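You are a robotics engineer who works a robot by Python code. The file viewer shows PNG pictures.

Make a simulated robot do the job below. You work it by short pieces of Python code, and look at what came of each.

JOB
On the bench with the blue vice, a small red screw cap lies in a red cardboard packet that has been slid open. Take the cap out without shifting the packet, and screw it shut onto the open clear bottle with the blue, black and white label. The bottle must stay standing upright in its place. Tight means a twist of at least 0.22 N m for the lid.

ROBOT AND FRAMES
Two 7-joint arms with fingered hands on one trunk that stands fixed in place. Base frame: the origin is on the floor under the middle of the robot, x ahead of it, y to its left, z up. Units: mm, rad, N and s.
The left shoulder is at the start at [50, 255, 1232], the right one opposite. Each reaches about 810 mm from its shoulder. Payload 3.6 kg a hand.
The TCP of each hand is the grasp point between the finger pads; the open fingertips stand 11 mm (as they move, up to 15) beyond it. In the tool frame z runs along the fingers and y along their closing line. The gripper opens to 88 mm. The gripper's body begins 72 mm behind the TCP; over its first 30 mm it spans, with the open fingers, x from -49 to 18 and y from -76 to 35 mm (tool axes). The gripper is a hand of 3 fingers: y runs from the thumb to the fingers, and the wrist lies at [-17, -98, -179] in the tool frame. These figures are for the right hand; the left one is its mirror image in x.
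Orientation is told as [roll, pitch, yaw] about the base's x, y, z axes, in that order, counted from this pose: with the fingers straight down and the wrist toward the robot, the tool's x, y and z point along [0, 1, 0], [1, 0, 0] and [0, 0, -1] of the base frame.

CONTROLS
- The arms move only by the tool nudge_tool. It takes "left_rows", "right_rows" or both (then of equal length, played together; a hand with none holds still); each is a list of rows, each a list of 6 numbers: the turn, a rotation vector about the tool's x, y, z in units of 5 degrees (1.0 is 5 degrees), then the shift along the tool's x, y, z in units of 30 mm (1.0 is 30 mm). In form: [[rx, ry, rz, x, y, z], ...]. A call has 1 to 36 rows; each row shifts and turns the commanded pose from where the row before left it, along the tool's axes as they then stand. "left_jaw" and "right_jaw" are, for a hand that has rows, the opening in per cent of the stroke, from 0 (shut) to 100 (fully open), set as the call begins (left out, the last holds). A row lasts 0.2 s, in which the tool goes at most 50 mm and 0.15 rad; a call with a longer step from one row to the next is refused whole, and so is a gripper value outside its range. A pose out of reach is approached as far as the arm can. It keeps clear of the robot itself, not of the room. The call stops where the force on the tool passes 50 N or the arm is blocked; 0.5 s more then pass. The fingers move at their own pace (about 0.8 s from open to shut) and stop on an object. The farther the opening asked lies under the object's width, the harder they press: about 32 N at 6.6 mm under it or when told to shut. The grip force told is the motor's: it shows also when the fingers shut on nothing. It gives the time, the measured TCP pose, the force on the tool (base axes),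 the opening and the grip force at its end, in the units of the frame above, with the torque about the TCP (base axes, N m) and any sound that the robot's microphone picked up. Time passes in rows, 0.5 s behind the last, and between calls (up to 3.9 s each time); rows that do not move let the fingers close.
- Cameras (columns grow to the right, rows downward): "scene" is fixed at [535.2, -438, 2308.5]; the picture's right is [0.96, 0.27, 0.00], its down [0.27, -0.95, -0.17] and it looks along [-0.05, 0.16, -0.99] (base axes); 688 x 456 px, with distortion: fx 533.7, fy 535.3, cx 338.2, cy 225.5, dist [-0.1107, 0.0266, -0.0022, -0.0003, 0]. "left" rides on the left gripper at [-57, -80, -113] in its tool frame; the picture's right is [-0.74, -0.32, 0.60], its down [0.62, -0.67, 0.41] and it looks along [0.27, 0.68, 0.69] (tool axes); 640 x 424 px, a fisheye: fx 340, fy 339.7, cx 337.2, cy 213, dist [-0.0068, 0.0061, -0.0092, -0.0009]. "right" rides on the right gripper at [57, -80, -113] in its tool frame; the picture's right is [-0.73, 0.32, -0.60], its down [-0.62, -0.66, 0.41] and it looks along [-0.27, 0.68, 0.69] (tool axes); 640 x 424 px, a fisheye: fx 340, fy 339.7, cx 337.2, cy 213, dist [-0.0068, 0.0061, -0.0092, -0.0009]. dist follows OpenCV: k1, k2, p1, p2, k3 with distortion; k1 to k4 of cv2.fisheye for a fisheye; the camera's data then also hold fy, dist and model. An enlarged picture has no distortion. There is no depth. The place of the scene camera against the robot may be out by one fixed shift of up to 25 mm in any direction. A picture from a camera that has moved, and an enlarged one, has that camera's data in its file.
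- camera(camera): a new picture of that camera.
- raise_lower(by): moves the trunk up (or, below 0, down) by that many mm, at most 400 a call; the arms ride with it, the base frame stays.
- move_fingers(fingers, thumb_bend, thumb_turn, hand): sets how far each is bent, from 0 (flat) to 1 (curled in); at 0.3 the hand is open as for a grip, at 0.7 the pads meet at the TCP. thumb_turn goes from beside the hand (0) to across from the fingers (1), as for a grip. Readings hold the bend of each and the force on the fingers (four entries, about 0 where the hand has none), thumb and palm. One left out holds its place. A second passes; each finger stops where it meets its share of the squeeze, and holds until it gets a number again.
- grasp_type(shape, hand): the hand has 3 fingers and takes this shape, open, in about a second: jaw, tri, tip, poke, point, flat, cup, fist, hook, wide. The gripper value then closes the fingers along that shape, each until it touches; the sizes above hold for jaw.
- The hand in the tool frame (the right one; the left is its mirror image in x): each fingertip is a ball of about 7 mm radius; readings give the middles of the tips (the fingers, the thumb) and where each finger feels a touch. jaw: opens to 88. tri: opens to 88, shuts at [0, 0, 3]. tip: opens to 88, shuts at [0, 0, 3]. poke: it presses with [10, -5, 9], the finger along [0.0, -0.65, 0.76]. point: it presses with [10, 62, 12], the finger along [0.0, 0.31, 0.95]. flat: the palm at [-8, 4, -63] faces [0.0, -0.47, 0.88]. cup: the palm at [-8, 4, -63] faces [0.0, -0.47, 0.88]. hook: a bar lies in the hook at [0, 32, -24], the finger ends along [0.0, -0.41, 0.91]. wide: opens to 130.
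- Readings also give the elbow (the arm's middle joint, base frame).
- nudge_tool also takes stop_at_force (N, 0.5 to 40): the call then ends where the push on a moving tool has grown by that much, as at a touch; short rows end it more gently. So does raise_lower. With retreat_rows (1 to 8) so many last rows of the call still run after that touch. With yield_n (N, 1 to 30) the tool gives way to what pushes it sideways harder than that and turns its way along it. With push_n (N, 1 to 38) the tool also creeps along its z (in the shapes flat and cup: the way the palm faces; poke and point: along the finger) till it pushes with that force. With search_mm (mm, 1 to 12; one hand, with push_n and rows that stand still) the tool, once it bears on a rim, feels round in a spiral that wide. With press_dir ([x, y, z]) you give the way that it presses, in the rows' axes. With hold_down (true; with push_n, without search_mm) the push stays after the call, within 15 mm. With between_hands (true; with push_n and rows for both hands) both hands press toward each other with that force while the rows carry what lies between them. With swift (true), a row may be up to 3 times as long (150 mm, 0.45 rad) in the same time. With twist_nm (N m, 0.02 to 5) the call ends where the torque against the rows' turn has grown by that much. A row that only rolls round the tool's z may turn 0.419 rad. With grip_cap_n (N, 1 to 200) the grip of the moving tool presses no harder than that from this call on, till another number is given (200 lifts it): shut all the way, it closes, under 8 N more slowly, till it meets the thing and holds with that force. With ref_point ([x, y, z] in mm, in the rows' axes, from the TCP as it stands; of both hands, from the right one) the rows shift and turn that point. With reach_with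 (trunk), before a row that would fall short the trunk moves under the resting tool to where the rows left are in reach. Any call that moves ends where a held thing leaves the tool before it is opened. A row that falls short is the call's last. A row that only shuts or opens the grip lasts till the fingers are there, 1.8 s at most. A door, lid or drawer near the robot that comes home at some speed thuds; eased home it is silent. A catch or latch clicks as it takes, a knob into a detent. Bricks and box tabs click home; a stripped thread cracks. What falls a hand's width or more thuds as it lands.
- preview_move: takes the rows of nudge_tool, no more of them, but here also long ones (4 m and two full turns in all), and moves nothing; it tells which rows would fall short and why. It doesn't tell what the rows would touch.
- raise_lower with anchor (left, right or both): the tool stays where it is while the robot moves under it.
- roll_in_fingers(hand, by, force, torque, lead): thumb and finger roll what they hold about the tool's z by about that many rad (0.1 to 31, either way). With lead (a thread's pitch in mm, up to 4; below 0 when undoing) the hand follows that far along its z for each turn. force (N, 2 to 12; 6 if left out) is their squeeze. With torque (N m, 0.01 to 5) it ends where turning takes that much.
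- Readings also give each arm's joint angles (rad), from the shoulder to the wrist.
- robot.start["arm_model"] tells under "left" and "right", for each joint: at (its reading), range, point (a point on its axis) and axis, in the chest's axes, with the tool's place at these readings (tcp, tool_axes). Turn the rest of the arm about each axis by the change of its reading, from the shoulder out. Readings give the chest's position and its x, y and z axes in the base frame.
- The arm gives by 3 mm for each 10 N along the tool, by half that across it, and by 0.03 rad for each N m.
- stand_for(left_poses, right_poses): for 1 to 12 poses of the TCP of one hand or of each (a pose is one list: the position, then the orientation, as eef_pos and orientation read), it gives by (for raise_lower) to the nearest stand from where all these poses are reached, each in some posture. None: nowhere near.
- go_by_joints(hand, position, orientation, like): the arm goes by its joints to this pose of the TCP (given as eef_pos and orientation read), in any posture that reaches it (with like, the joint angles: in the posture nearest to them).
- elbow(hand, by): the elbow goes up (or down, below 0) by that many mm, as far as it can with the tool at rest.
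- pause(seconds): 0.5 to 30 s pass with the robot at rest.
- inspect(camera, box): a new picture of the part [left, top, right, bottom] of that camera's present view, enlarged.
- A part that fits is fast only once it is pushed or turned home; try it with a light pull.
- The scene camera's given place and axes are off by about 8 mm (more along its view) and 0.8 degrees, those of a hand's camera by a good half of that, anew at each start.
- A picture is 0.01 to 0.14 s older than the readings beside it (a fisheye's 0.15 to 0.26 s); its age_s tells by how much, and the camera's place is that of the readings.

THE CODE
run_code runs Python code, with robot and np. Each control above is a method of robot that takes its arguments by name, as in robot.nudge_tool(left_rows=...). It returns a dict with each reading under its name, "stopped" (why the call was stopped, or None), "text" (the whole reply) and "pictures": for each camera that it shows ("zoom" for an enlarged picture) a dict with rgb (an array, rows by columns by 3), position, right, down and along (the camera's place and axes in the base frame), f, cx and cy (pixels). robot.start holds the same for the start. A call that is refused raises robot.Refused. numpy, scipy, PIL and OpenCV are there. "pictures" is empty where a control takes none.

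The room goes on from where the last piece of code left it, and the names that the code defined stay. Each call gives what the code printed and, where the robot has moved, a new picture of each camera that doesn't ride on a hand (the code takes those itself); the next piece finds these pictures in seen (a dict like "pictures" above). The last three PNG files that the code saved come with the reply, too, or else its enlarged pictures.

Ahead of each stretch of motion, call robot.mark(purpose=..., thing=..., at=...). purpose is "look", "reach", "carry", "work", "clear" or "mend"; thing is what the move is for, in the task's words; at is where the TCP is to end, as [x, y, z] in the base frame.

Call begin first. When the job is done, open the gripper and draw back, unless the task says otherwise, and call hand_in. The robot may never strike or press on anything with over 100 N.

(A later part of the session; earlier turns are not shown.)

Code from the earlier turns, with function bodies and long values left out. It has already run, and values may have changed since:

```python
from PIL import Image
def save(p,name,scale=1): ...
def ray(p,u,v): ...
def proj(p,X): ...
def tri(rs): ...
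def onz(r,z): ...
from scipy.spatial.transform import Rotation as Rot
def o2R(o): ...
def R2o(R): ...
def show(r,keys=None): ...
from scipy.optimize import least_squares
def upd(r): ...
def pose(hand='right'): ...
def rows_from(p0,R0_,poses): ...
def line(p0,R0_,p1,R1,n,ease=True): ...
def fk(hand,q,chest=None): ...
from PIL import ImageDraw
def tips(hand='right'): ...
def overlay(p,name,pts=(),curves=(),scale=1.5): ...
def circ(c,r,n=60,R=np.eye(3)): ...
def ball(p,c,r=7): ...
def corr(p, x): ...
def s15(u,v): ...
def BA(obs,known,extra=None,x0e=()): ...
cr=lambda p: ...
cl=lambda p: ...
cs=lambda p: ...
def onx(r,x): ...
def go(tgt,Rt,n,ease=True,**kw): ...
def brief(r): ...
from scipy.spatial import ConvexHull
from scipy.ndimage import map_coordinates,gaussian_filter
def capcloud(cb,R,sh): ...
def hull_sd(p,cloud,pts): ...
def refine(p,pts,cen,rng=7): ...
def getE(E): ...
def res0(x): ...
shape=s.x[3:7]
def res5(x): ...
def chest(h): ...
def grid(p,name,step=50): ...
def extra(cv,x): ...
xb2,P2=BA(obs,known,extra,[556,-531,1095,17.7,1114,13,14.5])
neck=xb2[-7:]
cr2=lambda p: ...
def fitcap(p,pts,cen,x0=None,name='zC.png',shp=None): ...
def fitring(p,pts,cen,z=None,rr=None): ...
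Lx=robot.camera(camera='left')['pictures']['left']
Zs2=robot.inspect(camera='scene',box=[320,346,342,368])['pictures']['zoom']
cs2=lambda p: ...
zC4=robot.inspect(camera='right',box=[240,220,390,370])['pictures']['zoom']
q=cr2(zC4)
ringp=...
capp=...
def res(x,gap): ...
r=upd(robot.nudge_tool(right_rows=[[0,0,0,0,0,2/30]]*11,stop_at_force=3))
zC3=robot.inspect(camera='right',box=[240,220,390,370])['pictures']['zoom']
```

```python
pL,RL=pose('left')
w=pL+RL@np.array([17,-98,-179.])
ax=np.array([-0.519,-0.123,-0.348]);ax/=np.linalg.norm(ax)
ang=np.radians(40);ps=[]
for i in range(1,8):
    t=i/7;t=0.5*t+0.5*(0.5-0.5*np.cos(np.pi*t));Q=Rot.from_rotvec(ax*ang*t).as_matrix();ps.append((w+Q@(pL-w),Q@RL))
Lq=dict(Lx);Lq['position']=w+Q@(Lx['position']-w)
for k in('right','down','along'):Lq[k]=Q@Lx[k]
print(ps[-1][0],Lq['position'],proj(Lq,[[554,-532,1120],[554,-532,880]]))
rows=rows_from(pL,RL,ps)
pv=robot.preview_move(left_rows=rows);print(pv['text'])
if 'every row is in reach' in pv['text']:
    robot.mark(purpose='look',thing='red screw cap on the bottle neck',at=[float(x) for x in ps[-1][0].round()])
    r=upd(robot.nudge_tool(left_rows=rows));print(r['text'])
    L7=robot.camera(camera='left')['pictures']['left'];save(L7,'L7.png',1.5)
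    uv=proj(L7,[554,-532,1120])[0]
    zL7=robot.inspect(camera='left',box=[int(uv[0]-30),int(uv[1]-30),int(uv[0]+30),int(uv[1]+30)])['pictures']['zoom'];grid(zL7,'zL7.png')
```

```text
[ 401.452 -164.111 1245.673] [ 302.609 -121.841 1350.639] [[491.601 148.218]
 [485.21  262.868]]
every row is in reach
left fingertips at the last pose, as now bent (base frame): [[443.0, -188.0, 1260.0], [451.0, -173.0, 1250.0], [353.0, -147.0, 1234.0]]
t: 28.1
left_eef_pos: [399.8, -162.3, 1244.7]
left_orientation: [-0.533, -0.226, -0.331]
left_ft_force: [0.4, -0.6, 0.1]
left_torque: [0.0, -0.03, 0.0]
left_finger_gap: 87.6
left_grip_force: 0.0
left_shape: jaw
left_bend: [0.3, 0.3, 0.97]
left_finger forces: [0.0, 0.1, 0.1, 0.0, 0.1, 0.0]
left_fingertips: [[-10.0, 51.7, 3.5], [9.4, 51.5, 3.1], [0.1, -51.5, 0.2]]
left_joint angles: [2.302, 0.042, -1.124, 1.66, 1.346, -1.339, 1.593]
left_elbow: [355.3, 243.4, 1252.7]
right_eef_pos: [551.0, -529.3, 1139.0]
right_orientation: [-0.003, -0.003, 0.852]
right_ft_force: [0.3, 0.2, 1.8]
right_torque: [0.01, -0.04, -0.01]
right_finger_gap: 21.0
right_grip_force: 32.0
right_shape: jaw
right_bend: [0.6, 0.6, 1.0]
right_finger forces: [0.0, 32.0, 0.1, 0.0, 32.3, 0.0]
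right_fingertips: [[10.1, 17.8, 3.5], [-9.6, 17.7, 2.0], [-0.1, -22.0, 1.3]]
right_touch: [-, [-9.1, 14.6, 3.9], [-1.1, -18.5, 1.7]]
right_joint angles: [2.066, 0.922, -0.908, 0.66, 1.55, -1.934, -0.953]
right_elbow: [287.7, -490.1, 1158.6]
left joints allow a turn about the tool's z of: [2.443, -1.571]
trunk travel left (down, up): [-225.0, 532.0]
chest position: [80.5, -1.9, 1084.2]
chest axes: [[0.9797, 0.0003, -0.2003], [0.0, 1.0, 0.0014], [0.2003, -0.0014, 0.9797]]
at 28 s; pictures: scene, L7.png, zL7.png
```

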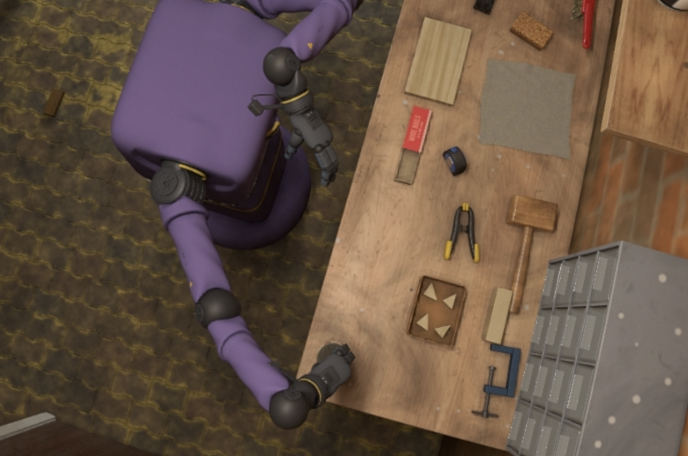

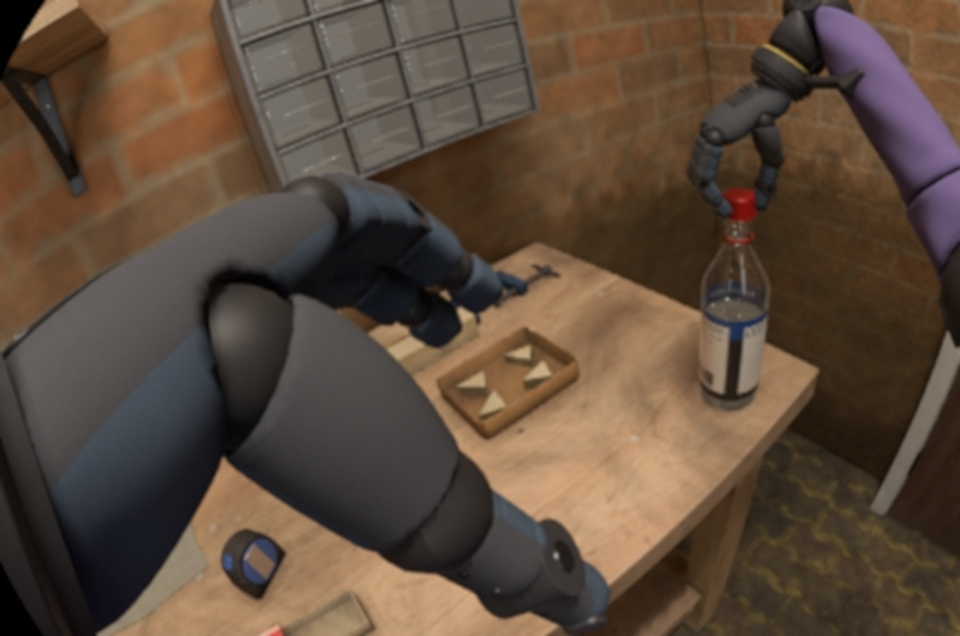

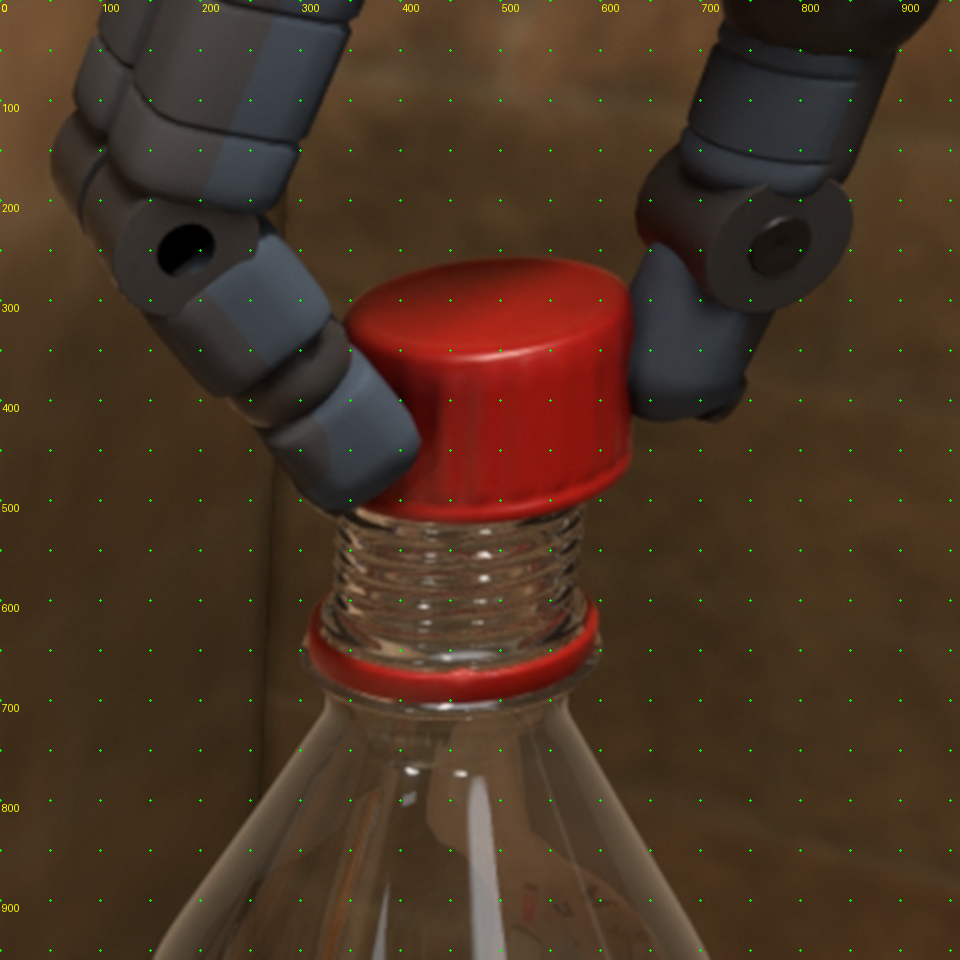

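```python
zC5=robot.inspect(camera='right',box=[240,220,390,370])['pictures']['zoom']
uv=proj(L7,[554,-532,1118])[0]
zL8=robot.inspect(camera='left',box=[int(uv[0]-20),int(uv[1]-20),int(uv[0]+20),int(uv[1]+20)])['pictures']['zoom'];grid(zL8,'zL8.png');grid(zC5,'zC.png')
cl2=lambda p:corr(p,xb2[6:12])
```

```text
at 28 s; pictures: zL8.png, zC.png
```

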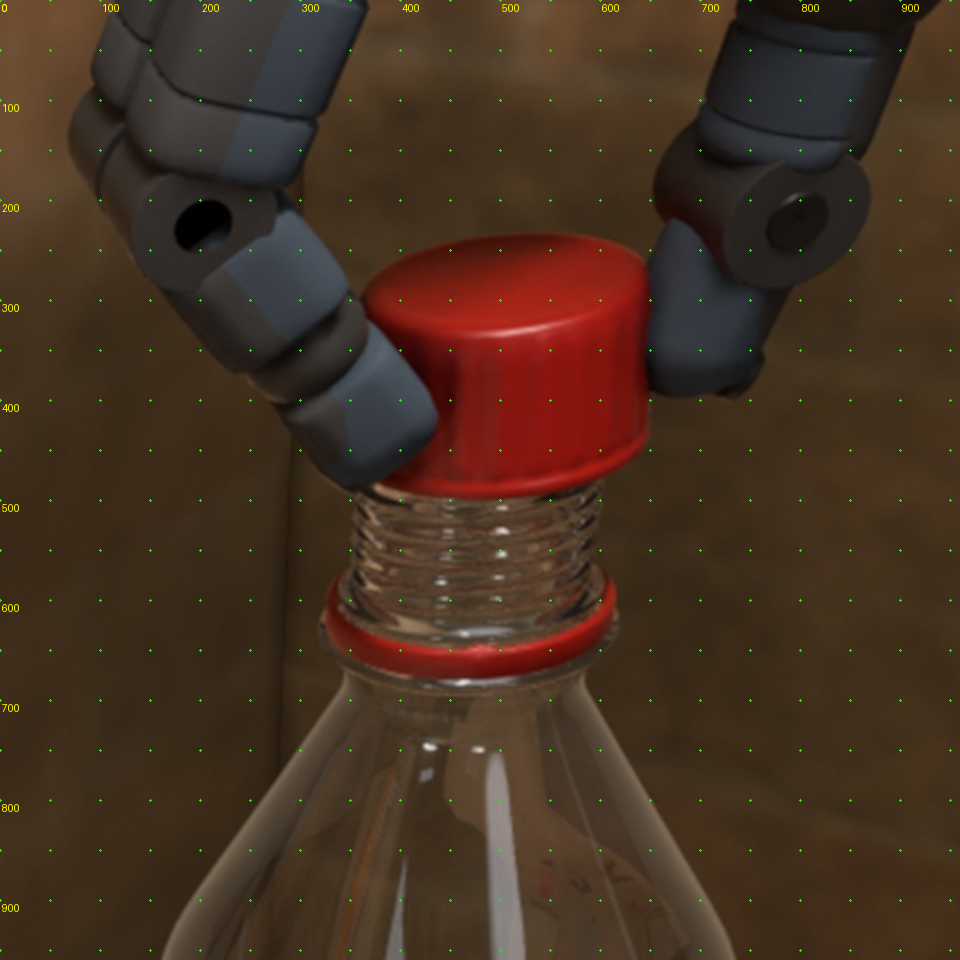

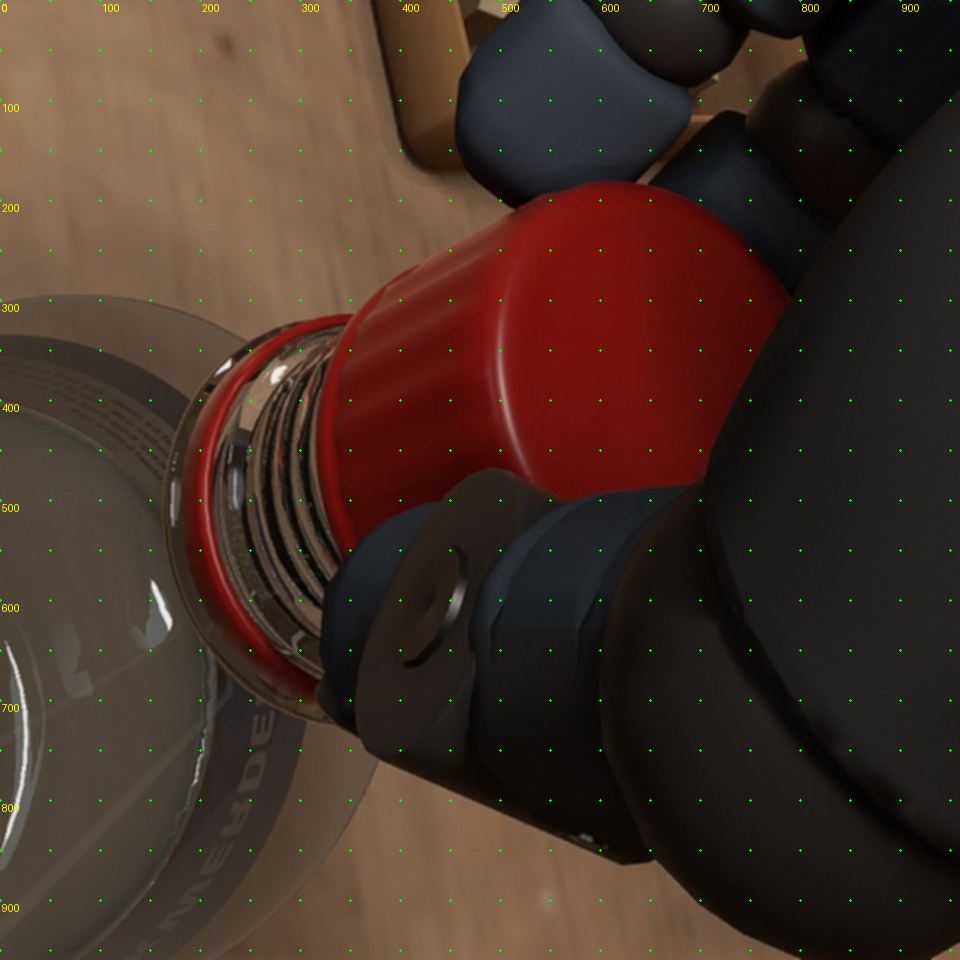

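```python
def refine2(p,pts,cen,rng=4):
    # edge on the red-minus-green difference, sub-pixel
    im=np.asarray(p['rgb']).astype(float)
    red=gaussian_filter(im[...,0]-1.3*im[...,1],0.7);out=[]
    for q in pts:
        q=np.array(s15(*q));n=q-np.array(s15(*cen));n/=np.linalg.norm(n)
        t=np.linspace(-rng,rng,81);v=map_coordinates(red,[q[1]+t*n[1],q[0]+t*n[0]],order=3)
        out.append(q+t[np.argmax(-np.gradient(v))]*n)
    return np.array(out)
def joint(views_,x0=None,tag='j'):
    # views_: list of (pic, ringpts, cappts); ring fixed at neck, every view may shift in the picture
    def model(x):
        ring=np.r_[circ(neck[:3]+[0,0,-x[8]],x[7],120),circ(neck[:3]+[0,0,1],x[7],120)]
        R=Rot.from_rotvec([x[3],x[4],0]).as_matrix();sh=shape.copy();sh[:2]*=x[5];sh[2]*=x[6]
        return ring,capcloud(neck[:3]+x[:3],R,sh)
    def res(x):
        ring,cloud=model(x);out=[(x[3:5])/0.1,(x[5:7]-1)/0.03,[(x[7]-17.25)/0.3,(x[8]-1.5)/1]]
        for i,(p,rp,cp) in enumerate(views_):
            k_=p['f']/np.linalg.norm(p['position']-neck[:3]);sh=x[9+2*i:11+2*i]*k_
            out+=[hull_sd(p,ring,rp+sh)/k_/0.15,hull_sd(p,cloud,cp+sh)/k_/0.12,x[9+2*i:11+2*i]/5]
        return np.concatenate(out)
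    s=least_squares(res,np.r_[x0 if x0 is not None else [0,0,22],0,0,1,1,17.25,1.5,np.zeros(2*len(views_))],loss='soft_l1',x_scale='jac');x=s.x
    sd=np.sqrt(np.diag(np.linalg.inv(s.jac.T@s.jac)))
    print('rim rel ring',x[:3],sd[:3],'tilt deg',np.degrees(x[3:5]),np.degrees(sd[3:5]),'scale',x[5:9],'shifts',x[9:],'cost',s.cost)
    ring,cloud=model(x)
    for i,(p,rp,cp) in enumerate(views_):
        k_=p['f']/np.linalg.norm(p['position']-neck[:3]);sh=x[9+2*i:11+2*i]*k_
        im=Image.fromarray(np.asarray(p['rgb']).astype(np.uint8)).resize((960,960),Image.LANCZOS);d=ImageDraw.Draw(im)
        for C in (ring,cloud):
            uv=proj(p,C)-sh;H=ConvexHull(uv);d.polygon([tuple(a) for a in (uv[H.vertices]+0.5)*1.5-0.5],outline=(255,255,0))
        for u,v in (proj(p,circ([neck[0],neck[1],neck[4]],neck[6],40))-sh+0.5)*1.5-0.5: d.ellipse([u-1,v-1,u+1,v+1],fill=(0,255,255))
        for u,v in (np.r_[rp,cp]+0.5)*1.5-0.5: d.ellipse([u-3,v-3,u+3,v+3],outline=(0,255,0))
        im.save(f'{tag}{i}.png')
    return x
rl=refine2(zL8,[(326,605),(328,628),(345,650),(390,670),(450,678),(510,674),(560,657),(600,632),(615,600),(613,582)],(470,610))
cl_=refine2(zL8,[(375,280),(410,256),(460,240),(520,234),(580,236),(625,250),(647,272),(648,405),(648,430),(635,452),(600,475),(550,490),(490,497),(440,496),(400,490)],(505,365))
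rr5=refine2(zC5,[(343,315),(305,322),(265,346),(228,388),(203,445),(193,510),(200,570),(225,630),(262,675),(300,700)],(360,510))
cr5=refine2(zC5,[(612,182),(660,188),(710,212),(755,253),(783,291),(570,188),(500,221),(450,248),(390,281),(355,315),(329,370),(318,435),(324,495),(342,548)],(560,420))
xj=joint([(cl2(zL8),rl,cl_),(cr2(zC5),rr5,cr5)])
print('tool offset',pose()[1].T@np.r_[xj[:2],0])
```

```text
rim rel ring [-1.821 -0.91  22.626] [0.214 0.18  0.418] tilt deg [-0.844  2.244] [0.339 0.452] scale [ 1.005  1.008 17.24   2.79 ] shifts [ 0.828  3.006 -0.79   0.303] cost 40.68598450003509
tool offset [ 0.772 -1.884 -0.008]
at 28 s; pictures: j0.png, j1.png
```

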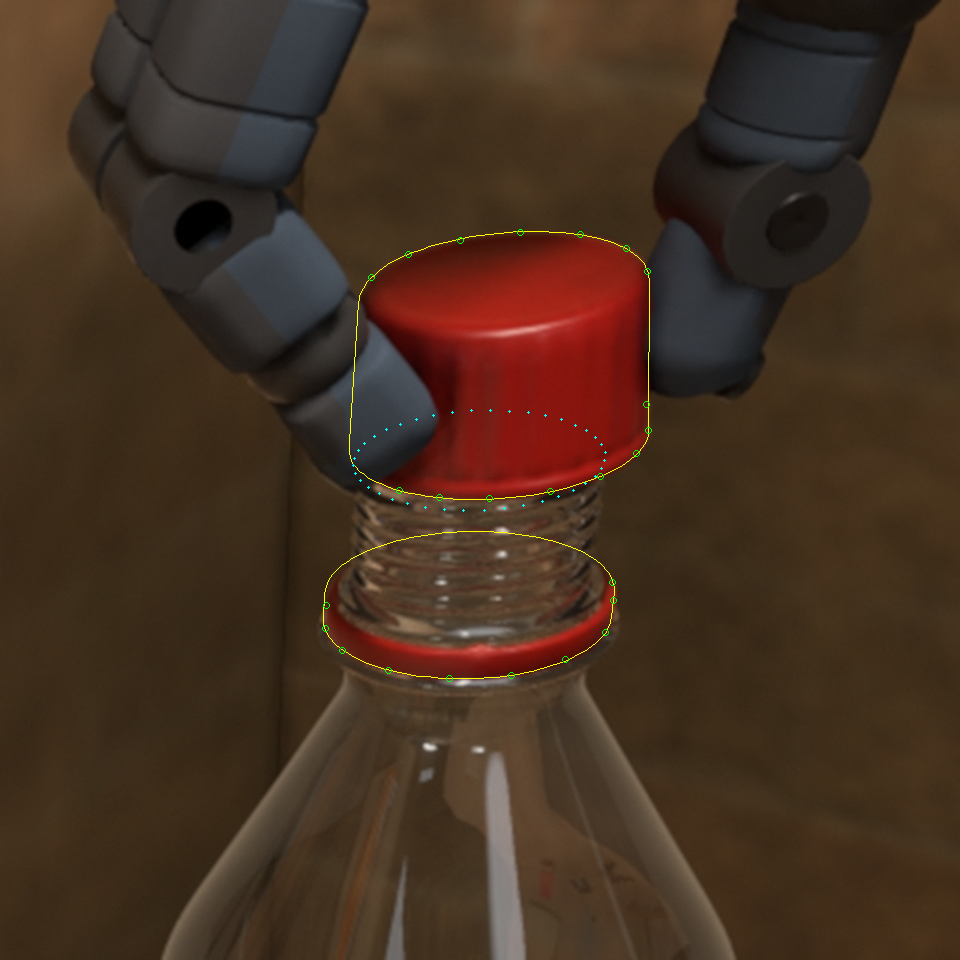

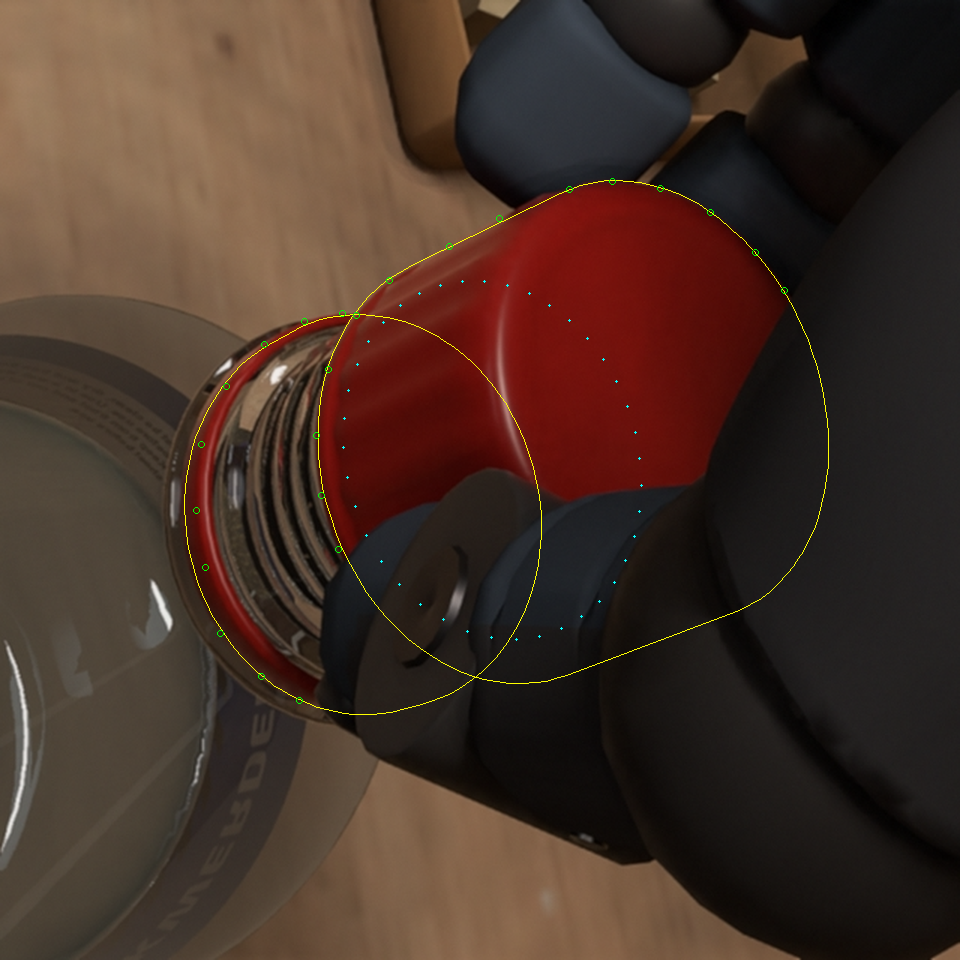

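```python
robot.mark(purpose='carry',thing='red screw cap',at=[553,-528,1122])
pR,RR=pose();cb=np.array([-4,-1.5,16.5])
R1_=RR@Rot.from_rotvec(np.radians([-1.8,-0.5,0])).as_matrix()
p1=pR+RR@cb+np.array([1.8,0.9,1.3])-R1_@cb
rows=rows_from(pR,RR,[(pR+[0,0,1.3],RR),(p1,R1_)])
r=upd(robot.nudge_tool(right_rows=rows));brief(r)
def both():
    a=robot.inspect(camera='left',box=LB)['pictures']['zoom'];b=robot.inspect(camera='right',box=[240,220,390,370])['pictures']['zoom']
    grid(a,'a.png');grid(b,'b.png');return a,b
LB=[int(uv[0]-20),int(uv[1]-20),int(uv[0]+20),int(uv[1]+20)]
a9,b9=both()
```

```text
t: 28.8
right_eef_pos: [552.1, -527.3, 1140.2]
right_orientation: [-0.006, -0.039, 0.85]
right_ft_force: [0.5, -1.3, 0.3]
right_torque: [0.0, 0.02, 0.0]
right_finger_gap: 21.0
right_grip_force: 32.2
right_shape: jaw
right_bend: [0.6, 0.6, 1.0]
right_finger forces: [0.1, 31.9, 0.0, 0.0, 31.9, 0.0]
right_fingertips: [[10.1, 17.8, 3.5], [-9.6, 17.7, 2.0], [1.1, -22.7, 2.6]]
right_touch: [-, [-8.7, 14.5, 2.2], [-0.9, -19.3, 1.9]]
right_joint angles: [2.049, 0.939, -0.883, 0.686, 1.576, -1.916, -0.939]
right_elbow: [287.1, -494.3, 1155.0]
right joints allow a turn about the tool's z of: [2.967, -0.175]
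stopped: None
at 29 s; pictures: scene, a.png, b.png
```

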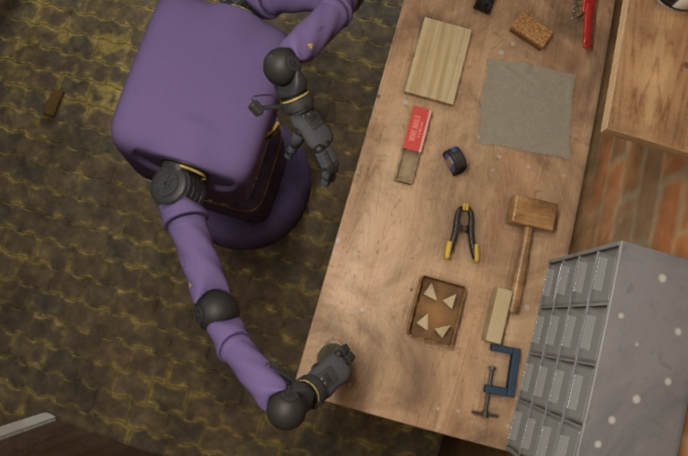

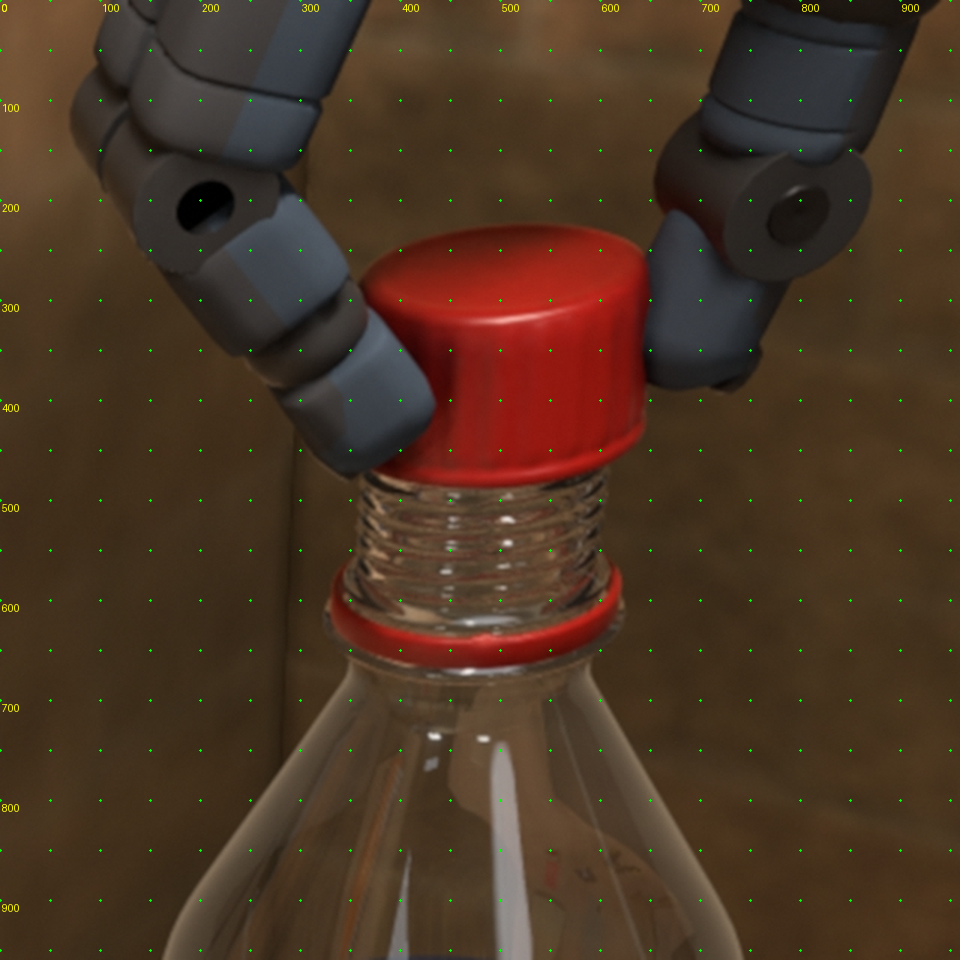

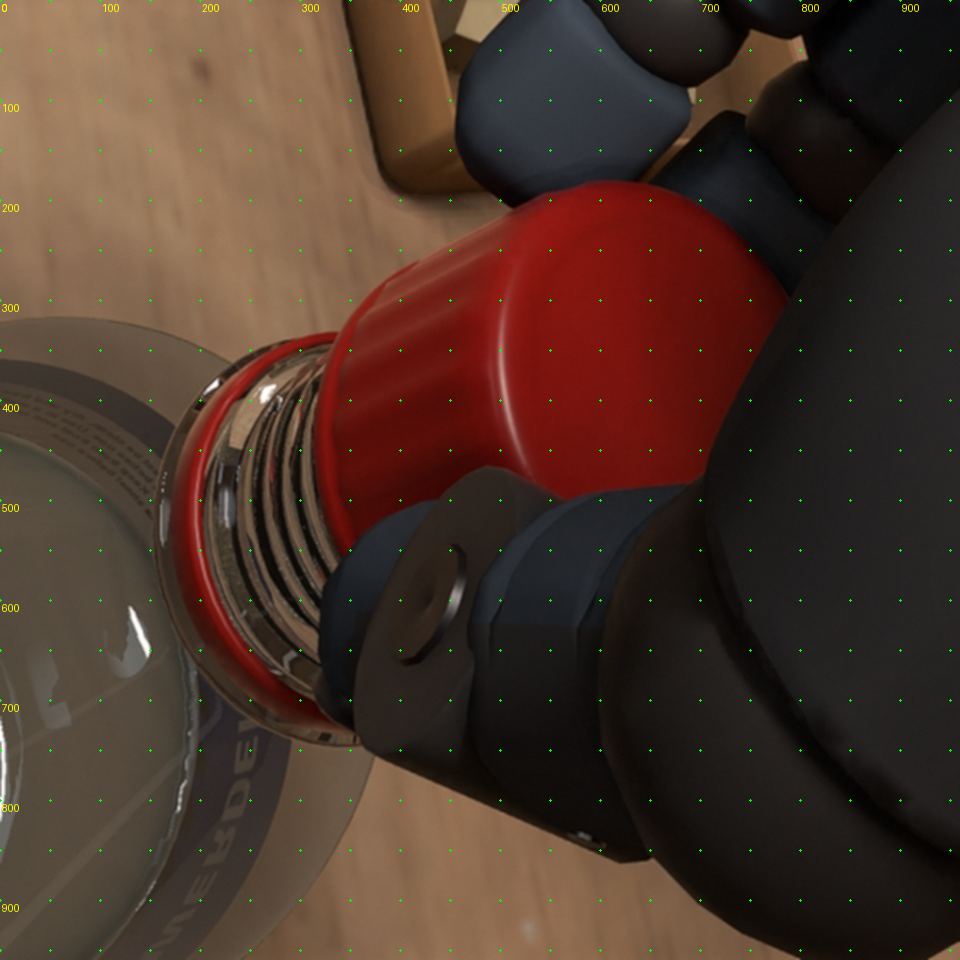

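```python
def sh_(pts,d): return [(u+d[0],v+d[1]) for u,v in pts]
RLp=[(326,605),(328,628),(345,650),(390,670),(450,678),(510,674),(560,657),(600,632),(615,600),(613,582)]
CLp=[(375,280),(410,256),(460,240),(520,234),(580,236),(625,250),(647,272),(648,405),(648,430),(635,452),(600,475),(550,490),(490,497),(440,496),(400,490)]
RRp=[(330,332),(295,339),(255,363),(218,403),(190,460),(180,525),(187,585),(212,645),(250,692),(290,718)]
CRp=[(612,181),(660,187),(710,211),(755,252),(783,290),(570,187),(500,218),(450,244),(390,278),(353,314),(327,370),(316,435),(322,495),(340,546)]
cl9=[(u-3-(v-280)*0.012,v-12+(u-500)*0.02) for u,v in CLp]
xj=joint([(cl2(a9),refine2(a9,sh_(RLp,(6,-11)),(476,600)),refine2(a9,cl9,(502,353))),(cr2(b9),refine(b9,RRp,(350,525),3),refine2(b9,CRp,(560,420)))])
print('tool offset',pose()[1].T@np.r_[xj[:2],0])
```

```text
rim rel ring [-1.253  0.096 21.454] [0.17  0.164 0.58 ] tilt deg [0.672 2.059] [0.313 0.413] scale [ 1.01   1.007 17.132  4.138] shifts [ 0.565  5.519 -2.992  1.897] cost 25.777082603981302
tool offset [ 1.005 -0.755 -0.035]
at 29 s; pictures: j0.png, j1.png
```

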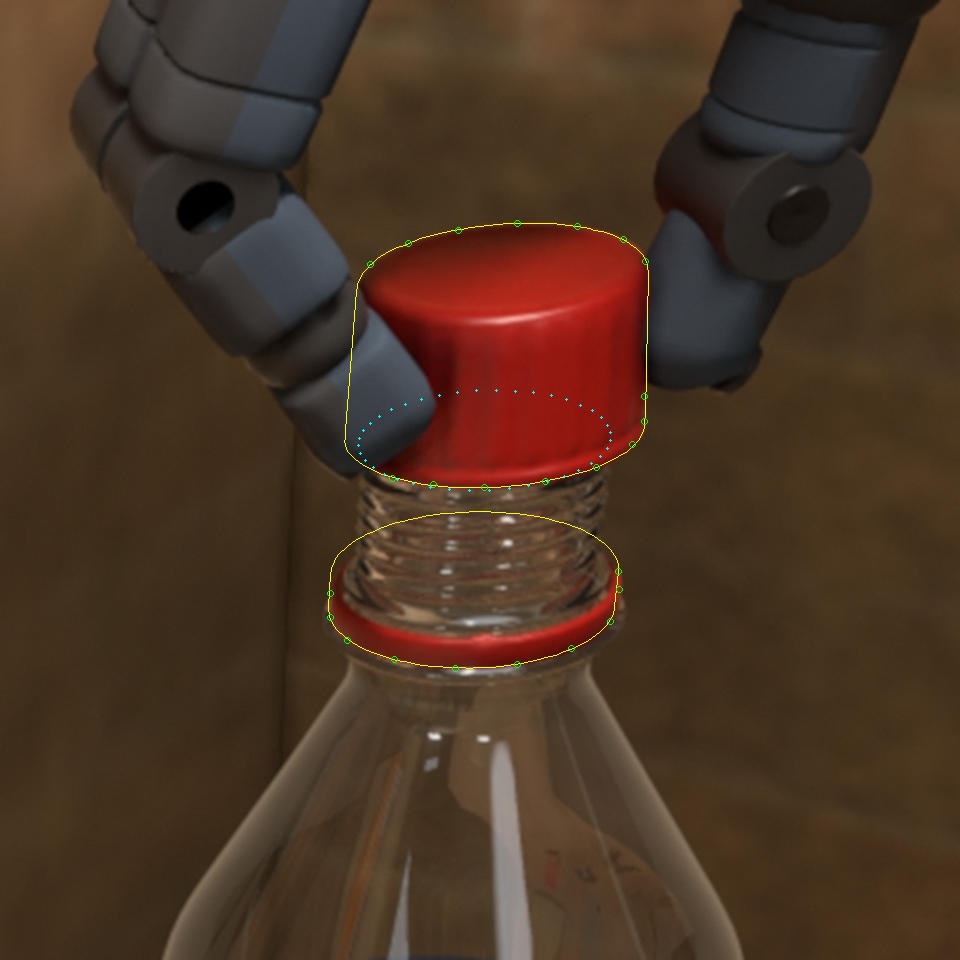

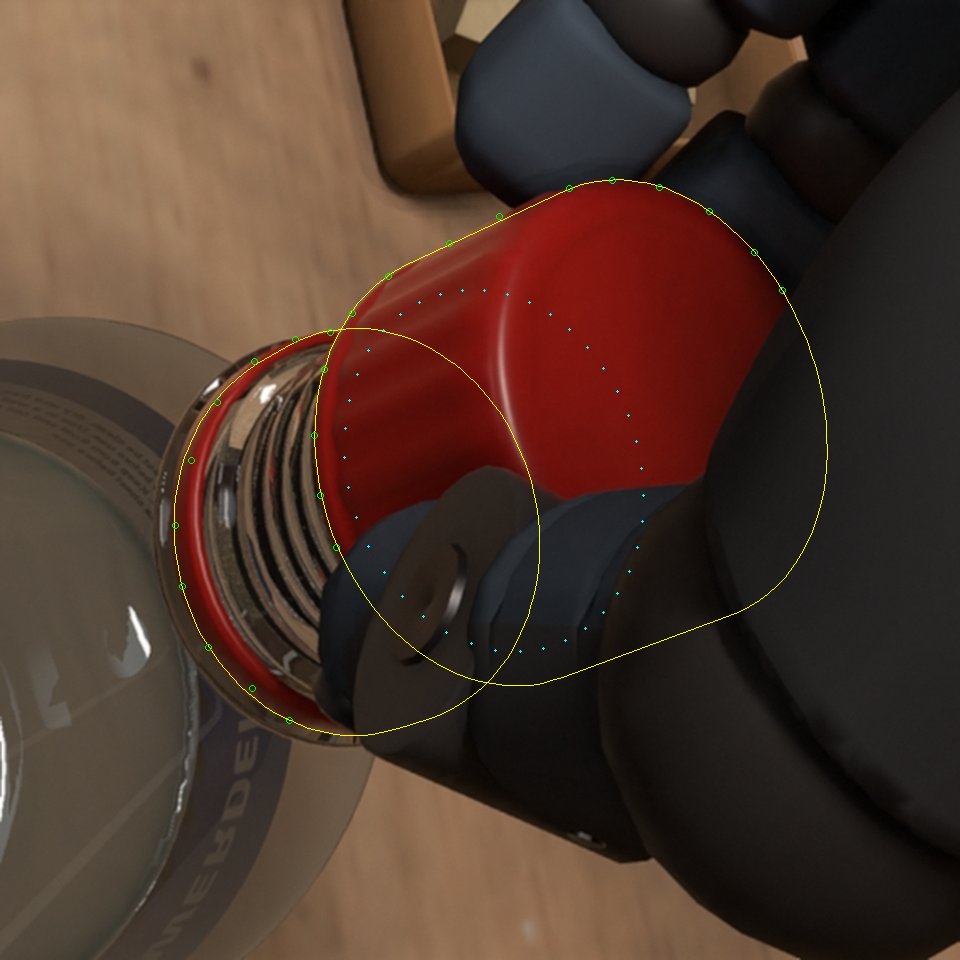

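```python
pR,RR=pose();dl=RR.T@np.array([1.2,-0.1,0]);dn=RR.T@np.array([0,0,-1.])
rows=[[0,0,0]+list(dl/30)]+[[0,0,0]+list(dn*1.5/30)]*14
r=upd(robot.nudge_tool(right_rows=[[float(v) for v in x] for x in rows],stop_at_force=4));brief(r)
a10,b10=both()
```

```text
t: 30.2
right_eef_pos: [553.9, -527.4, 1138.3]
right_orientation: [-0.006, -0.039, 0.851]
right_ft_force: [0.0, 0.8, 1.9]
right_torque: [-0.04, 0.02, 0.0]
right_finger_gap: 21.0
right_grip_force: 32.2
right_shape: jaw
right_bend: [0.6, 0.6, 1.0]
right_finger forces: [0.1, 32.6, 0.0, 0.1, 32.6, 0.0]
right_fingertips: [[10.1, 17.8, 3.5], [-9.6, 17.7, 2.0], [1.1, -22.7, 2.6]]
right_touch: [-, [-8.4, 15.4, 3.2], [-0.2, -17.6, 2.2]]
right_joint angles: [2.044, 0.937, -0.881, 0.684, 1.574, -1.913, -0.944]
right_elbow: [285.6, -493.7, 1153.4]
right joints allow a turn about the tool's z of: [2.967, -0.175]
stopped in row 5 (right hand): the force on the tool changed by as much as was asked; the commanded pose now lies on the row's line, as far along as the tool got
stopped: stopped in row 5 (right hand): the force on the tool changed by as much as was asked; the commanded pose now lies on the row's line, as far along as the tool got
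at 30 s; pictures: scene, a.png, b.png
```

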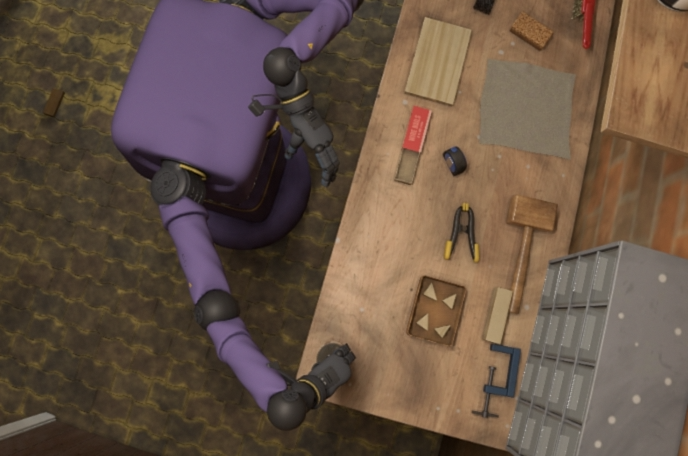

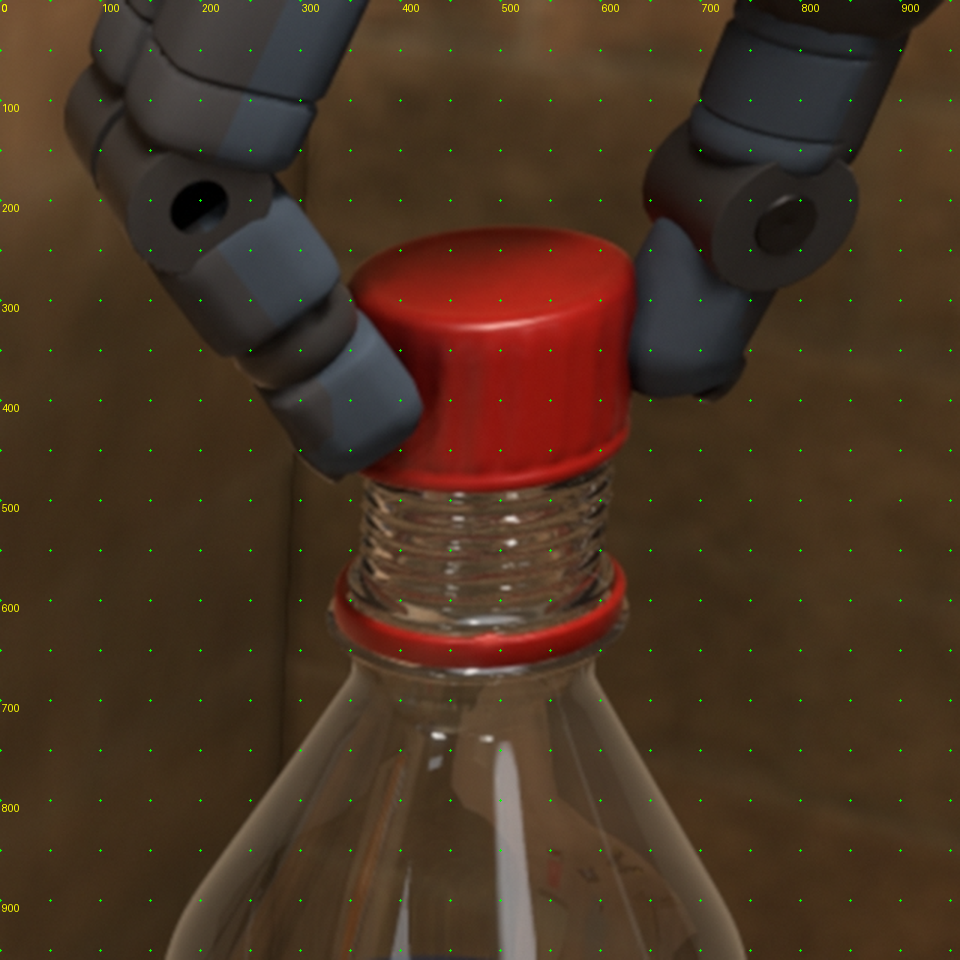

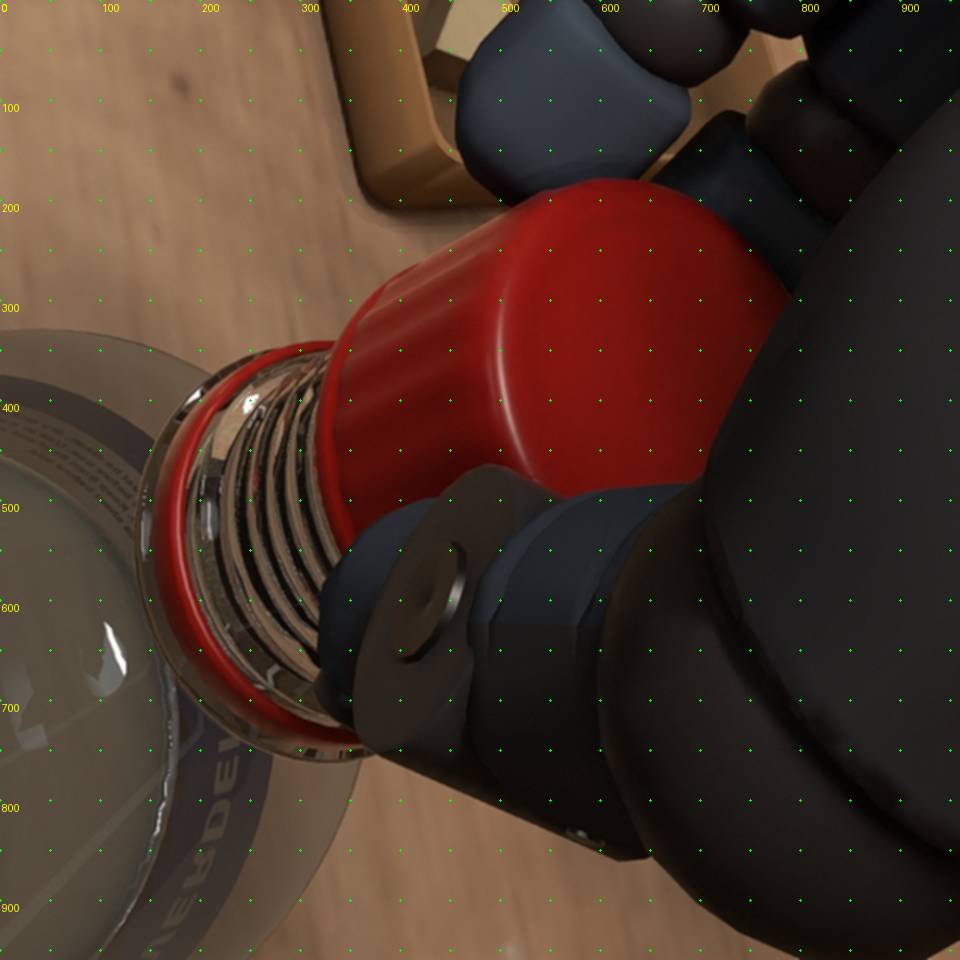

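```python
cl10=[(u-13-(v-280)*0.025,v-9+(u-500)*0.03) for u,v in CLp]
RRp2=[(325,342),(285,346),(240,370),(200,412),(172,470),(163,535),(170,595),(195,655),(235,702),(280,730),(335,744)]
v10=[(cl2(a10),refine2(a10,sh_(RLp,(10,-11)),(480,600)),refine2(a10,cl10,(490,355))),(cr2(b10),refine(b10,RRp2,(335,535),3),refine2(b10,sh_(CRp,(0,-2)),(560,420)))]
xj=joint(v10)
print('tool offset',pose()[1].T@np.r_[xj[:2],0])
```

```text
rim rel ring [ 1.025  0.598 21.722] [0.169 0.139 0.411] tilt deg [0.393 0.78 ] [0.365 0.434] scale [ 1.009  1.012 17.066  3.07 ] shifts [ 0.228  4.31  -0.536 -0.097] cost 30.748081394898122
tool offset [-0.376  1.124  0.046]
at 30 s; pictures: j0.png, j1.png
```

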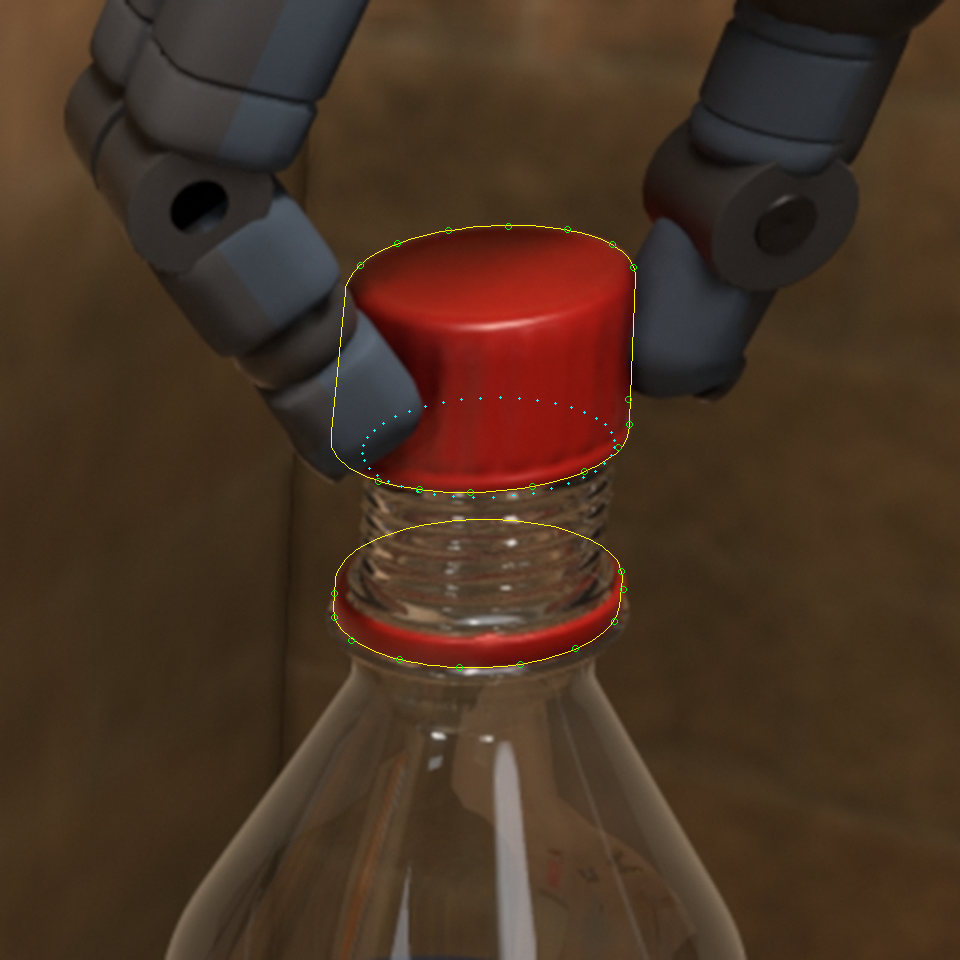

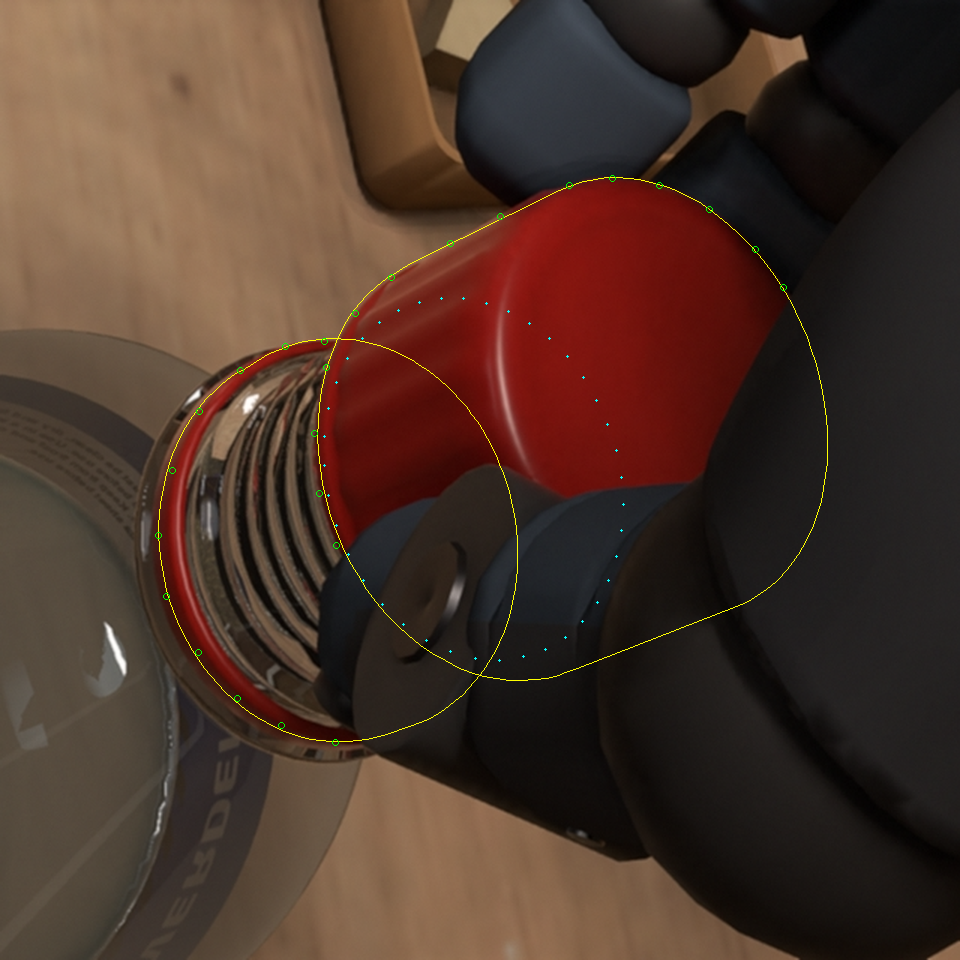

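```python
pR,RR=pose();dl=RR.T@np.array([-1.1,-0.65,0]);dn=RR.T@np.array([0,0,-1.])
rows=[[0,0,0]+[float(v) for v in dl/30/4]]*4+[[0]*6]*5
r=upd(robot.nudge_tool(right_rows=rows,push_n=2.5,press_dir=[float(v) for v in dn]));brief(r)
a11,b11=both()
```

```text
t: 32.3
right_eef_pos: [551.5, -527.5, 1131.6]
right_orientation: [-0.006, -0.04, 0.851]
right_ft_force: [0.4, -0.4, -0.7]
right_mean force: [-0.03, 0.17, -0.21]
right_torque: [-0.03, 0.04, 0.0]
right_finger_gap: 21.0
right_grip_force: 32.1
right_shape: jaw
right_bend: [0.6, 0.6, 1.0]
right_finger forces: [0.0, 32.2, 0.1, 0.0, 32.3, 0.0]
right_fingertips: [[10.1, 17.8, 3.5], [-9.6, 17.7, 2.0], [1.1, -22.7, 2.6]]
right_touch: [-, [-7.9, 14.9, 2.9], [0.0, -18.5, 2.0]]
right_joint angles: [2.012, 0.958, -0.869, 0.724, 1.59, -1.902, -0.93]
right_elbow: [282.5, -496.5, 1143.0]
right joints allow a turn about the tool's z of: [2.967, -0.175]
stopped: None
at 32 s; pictures: scene, a.png, b.png
```

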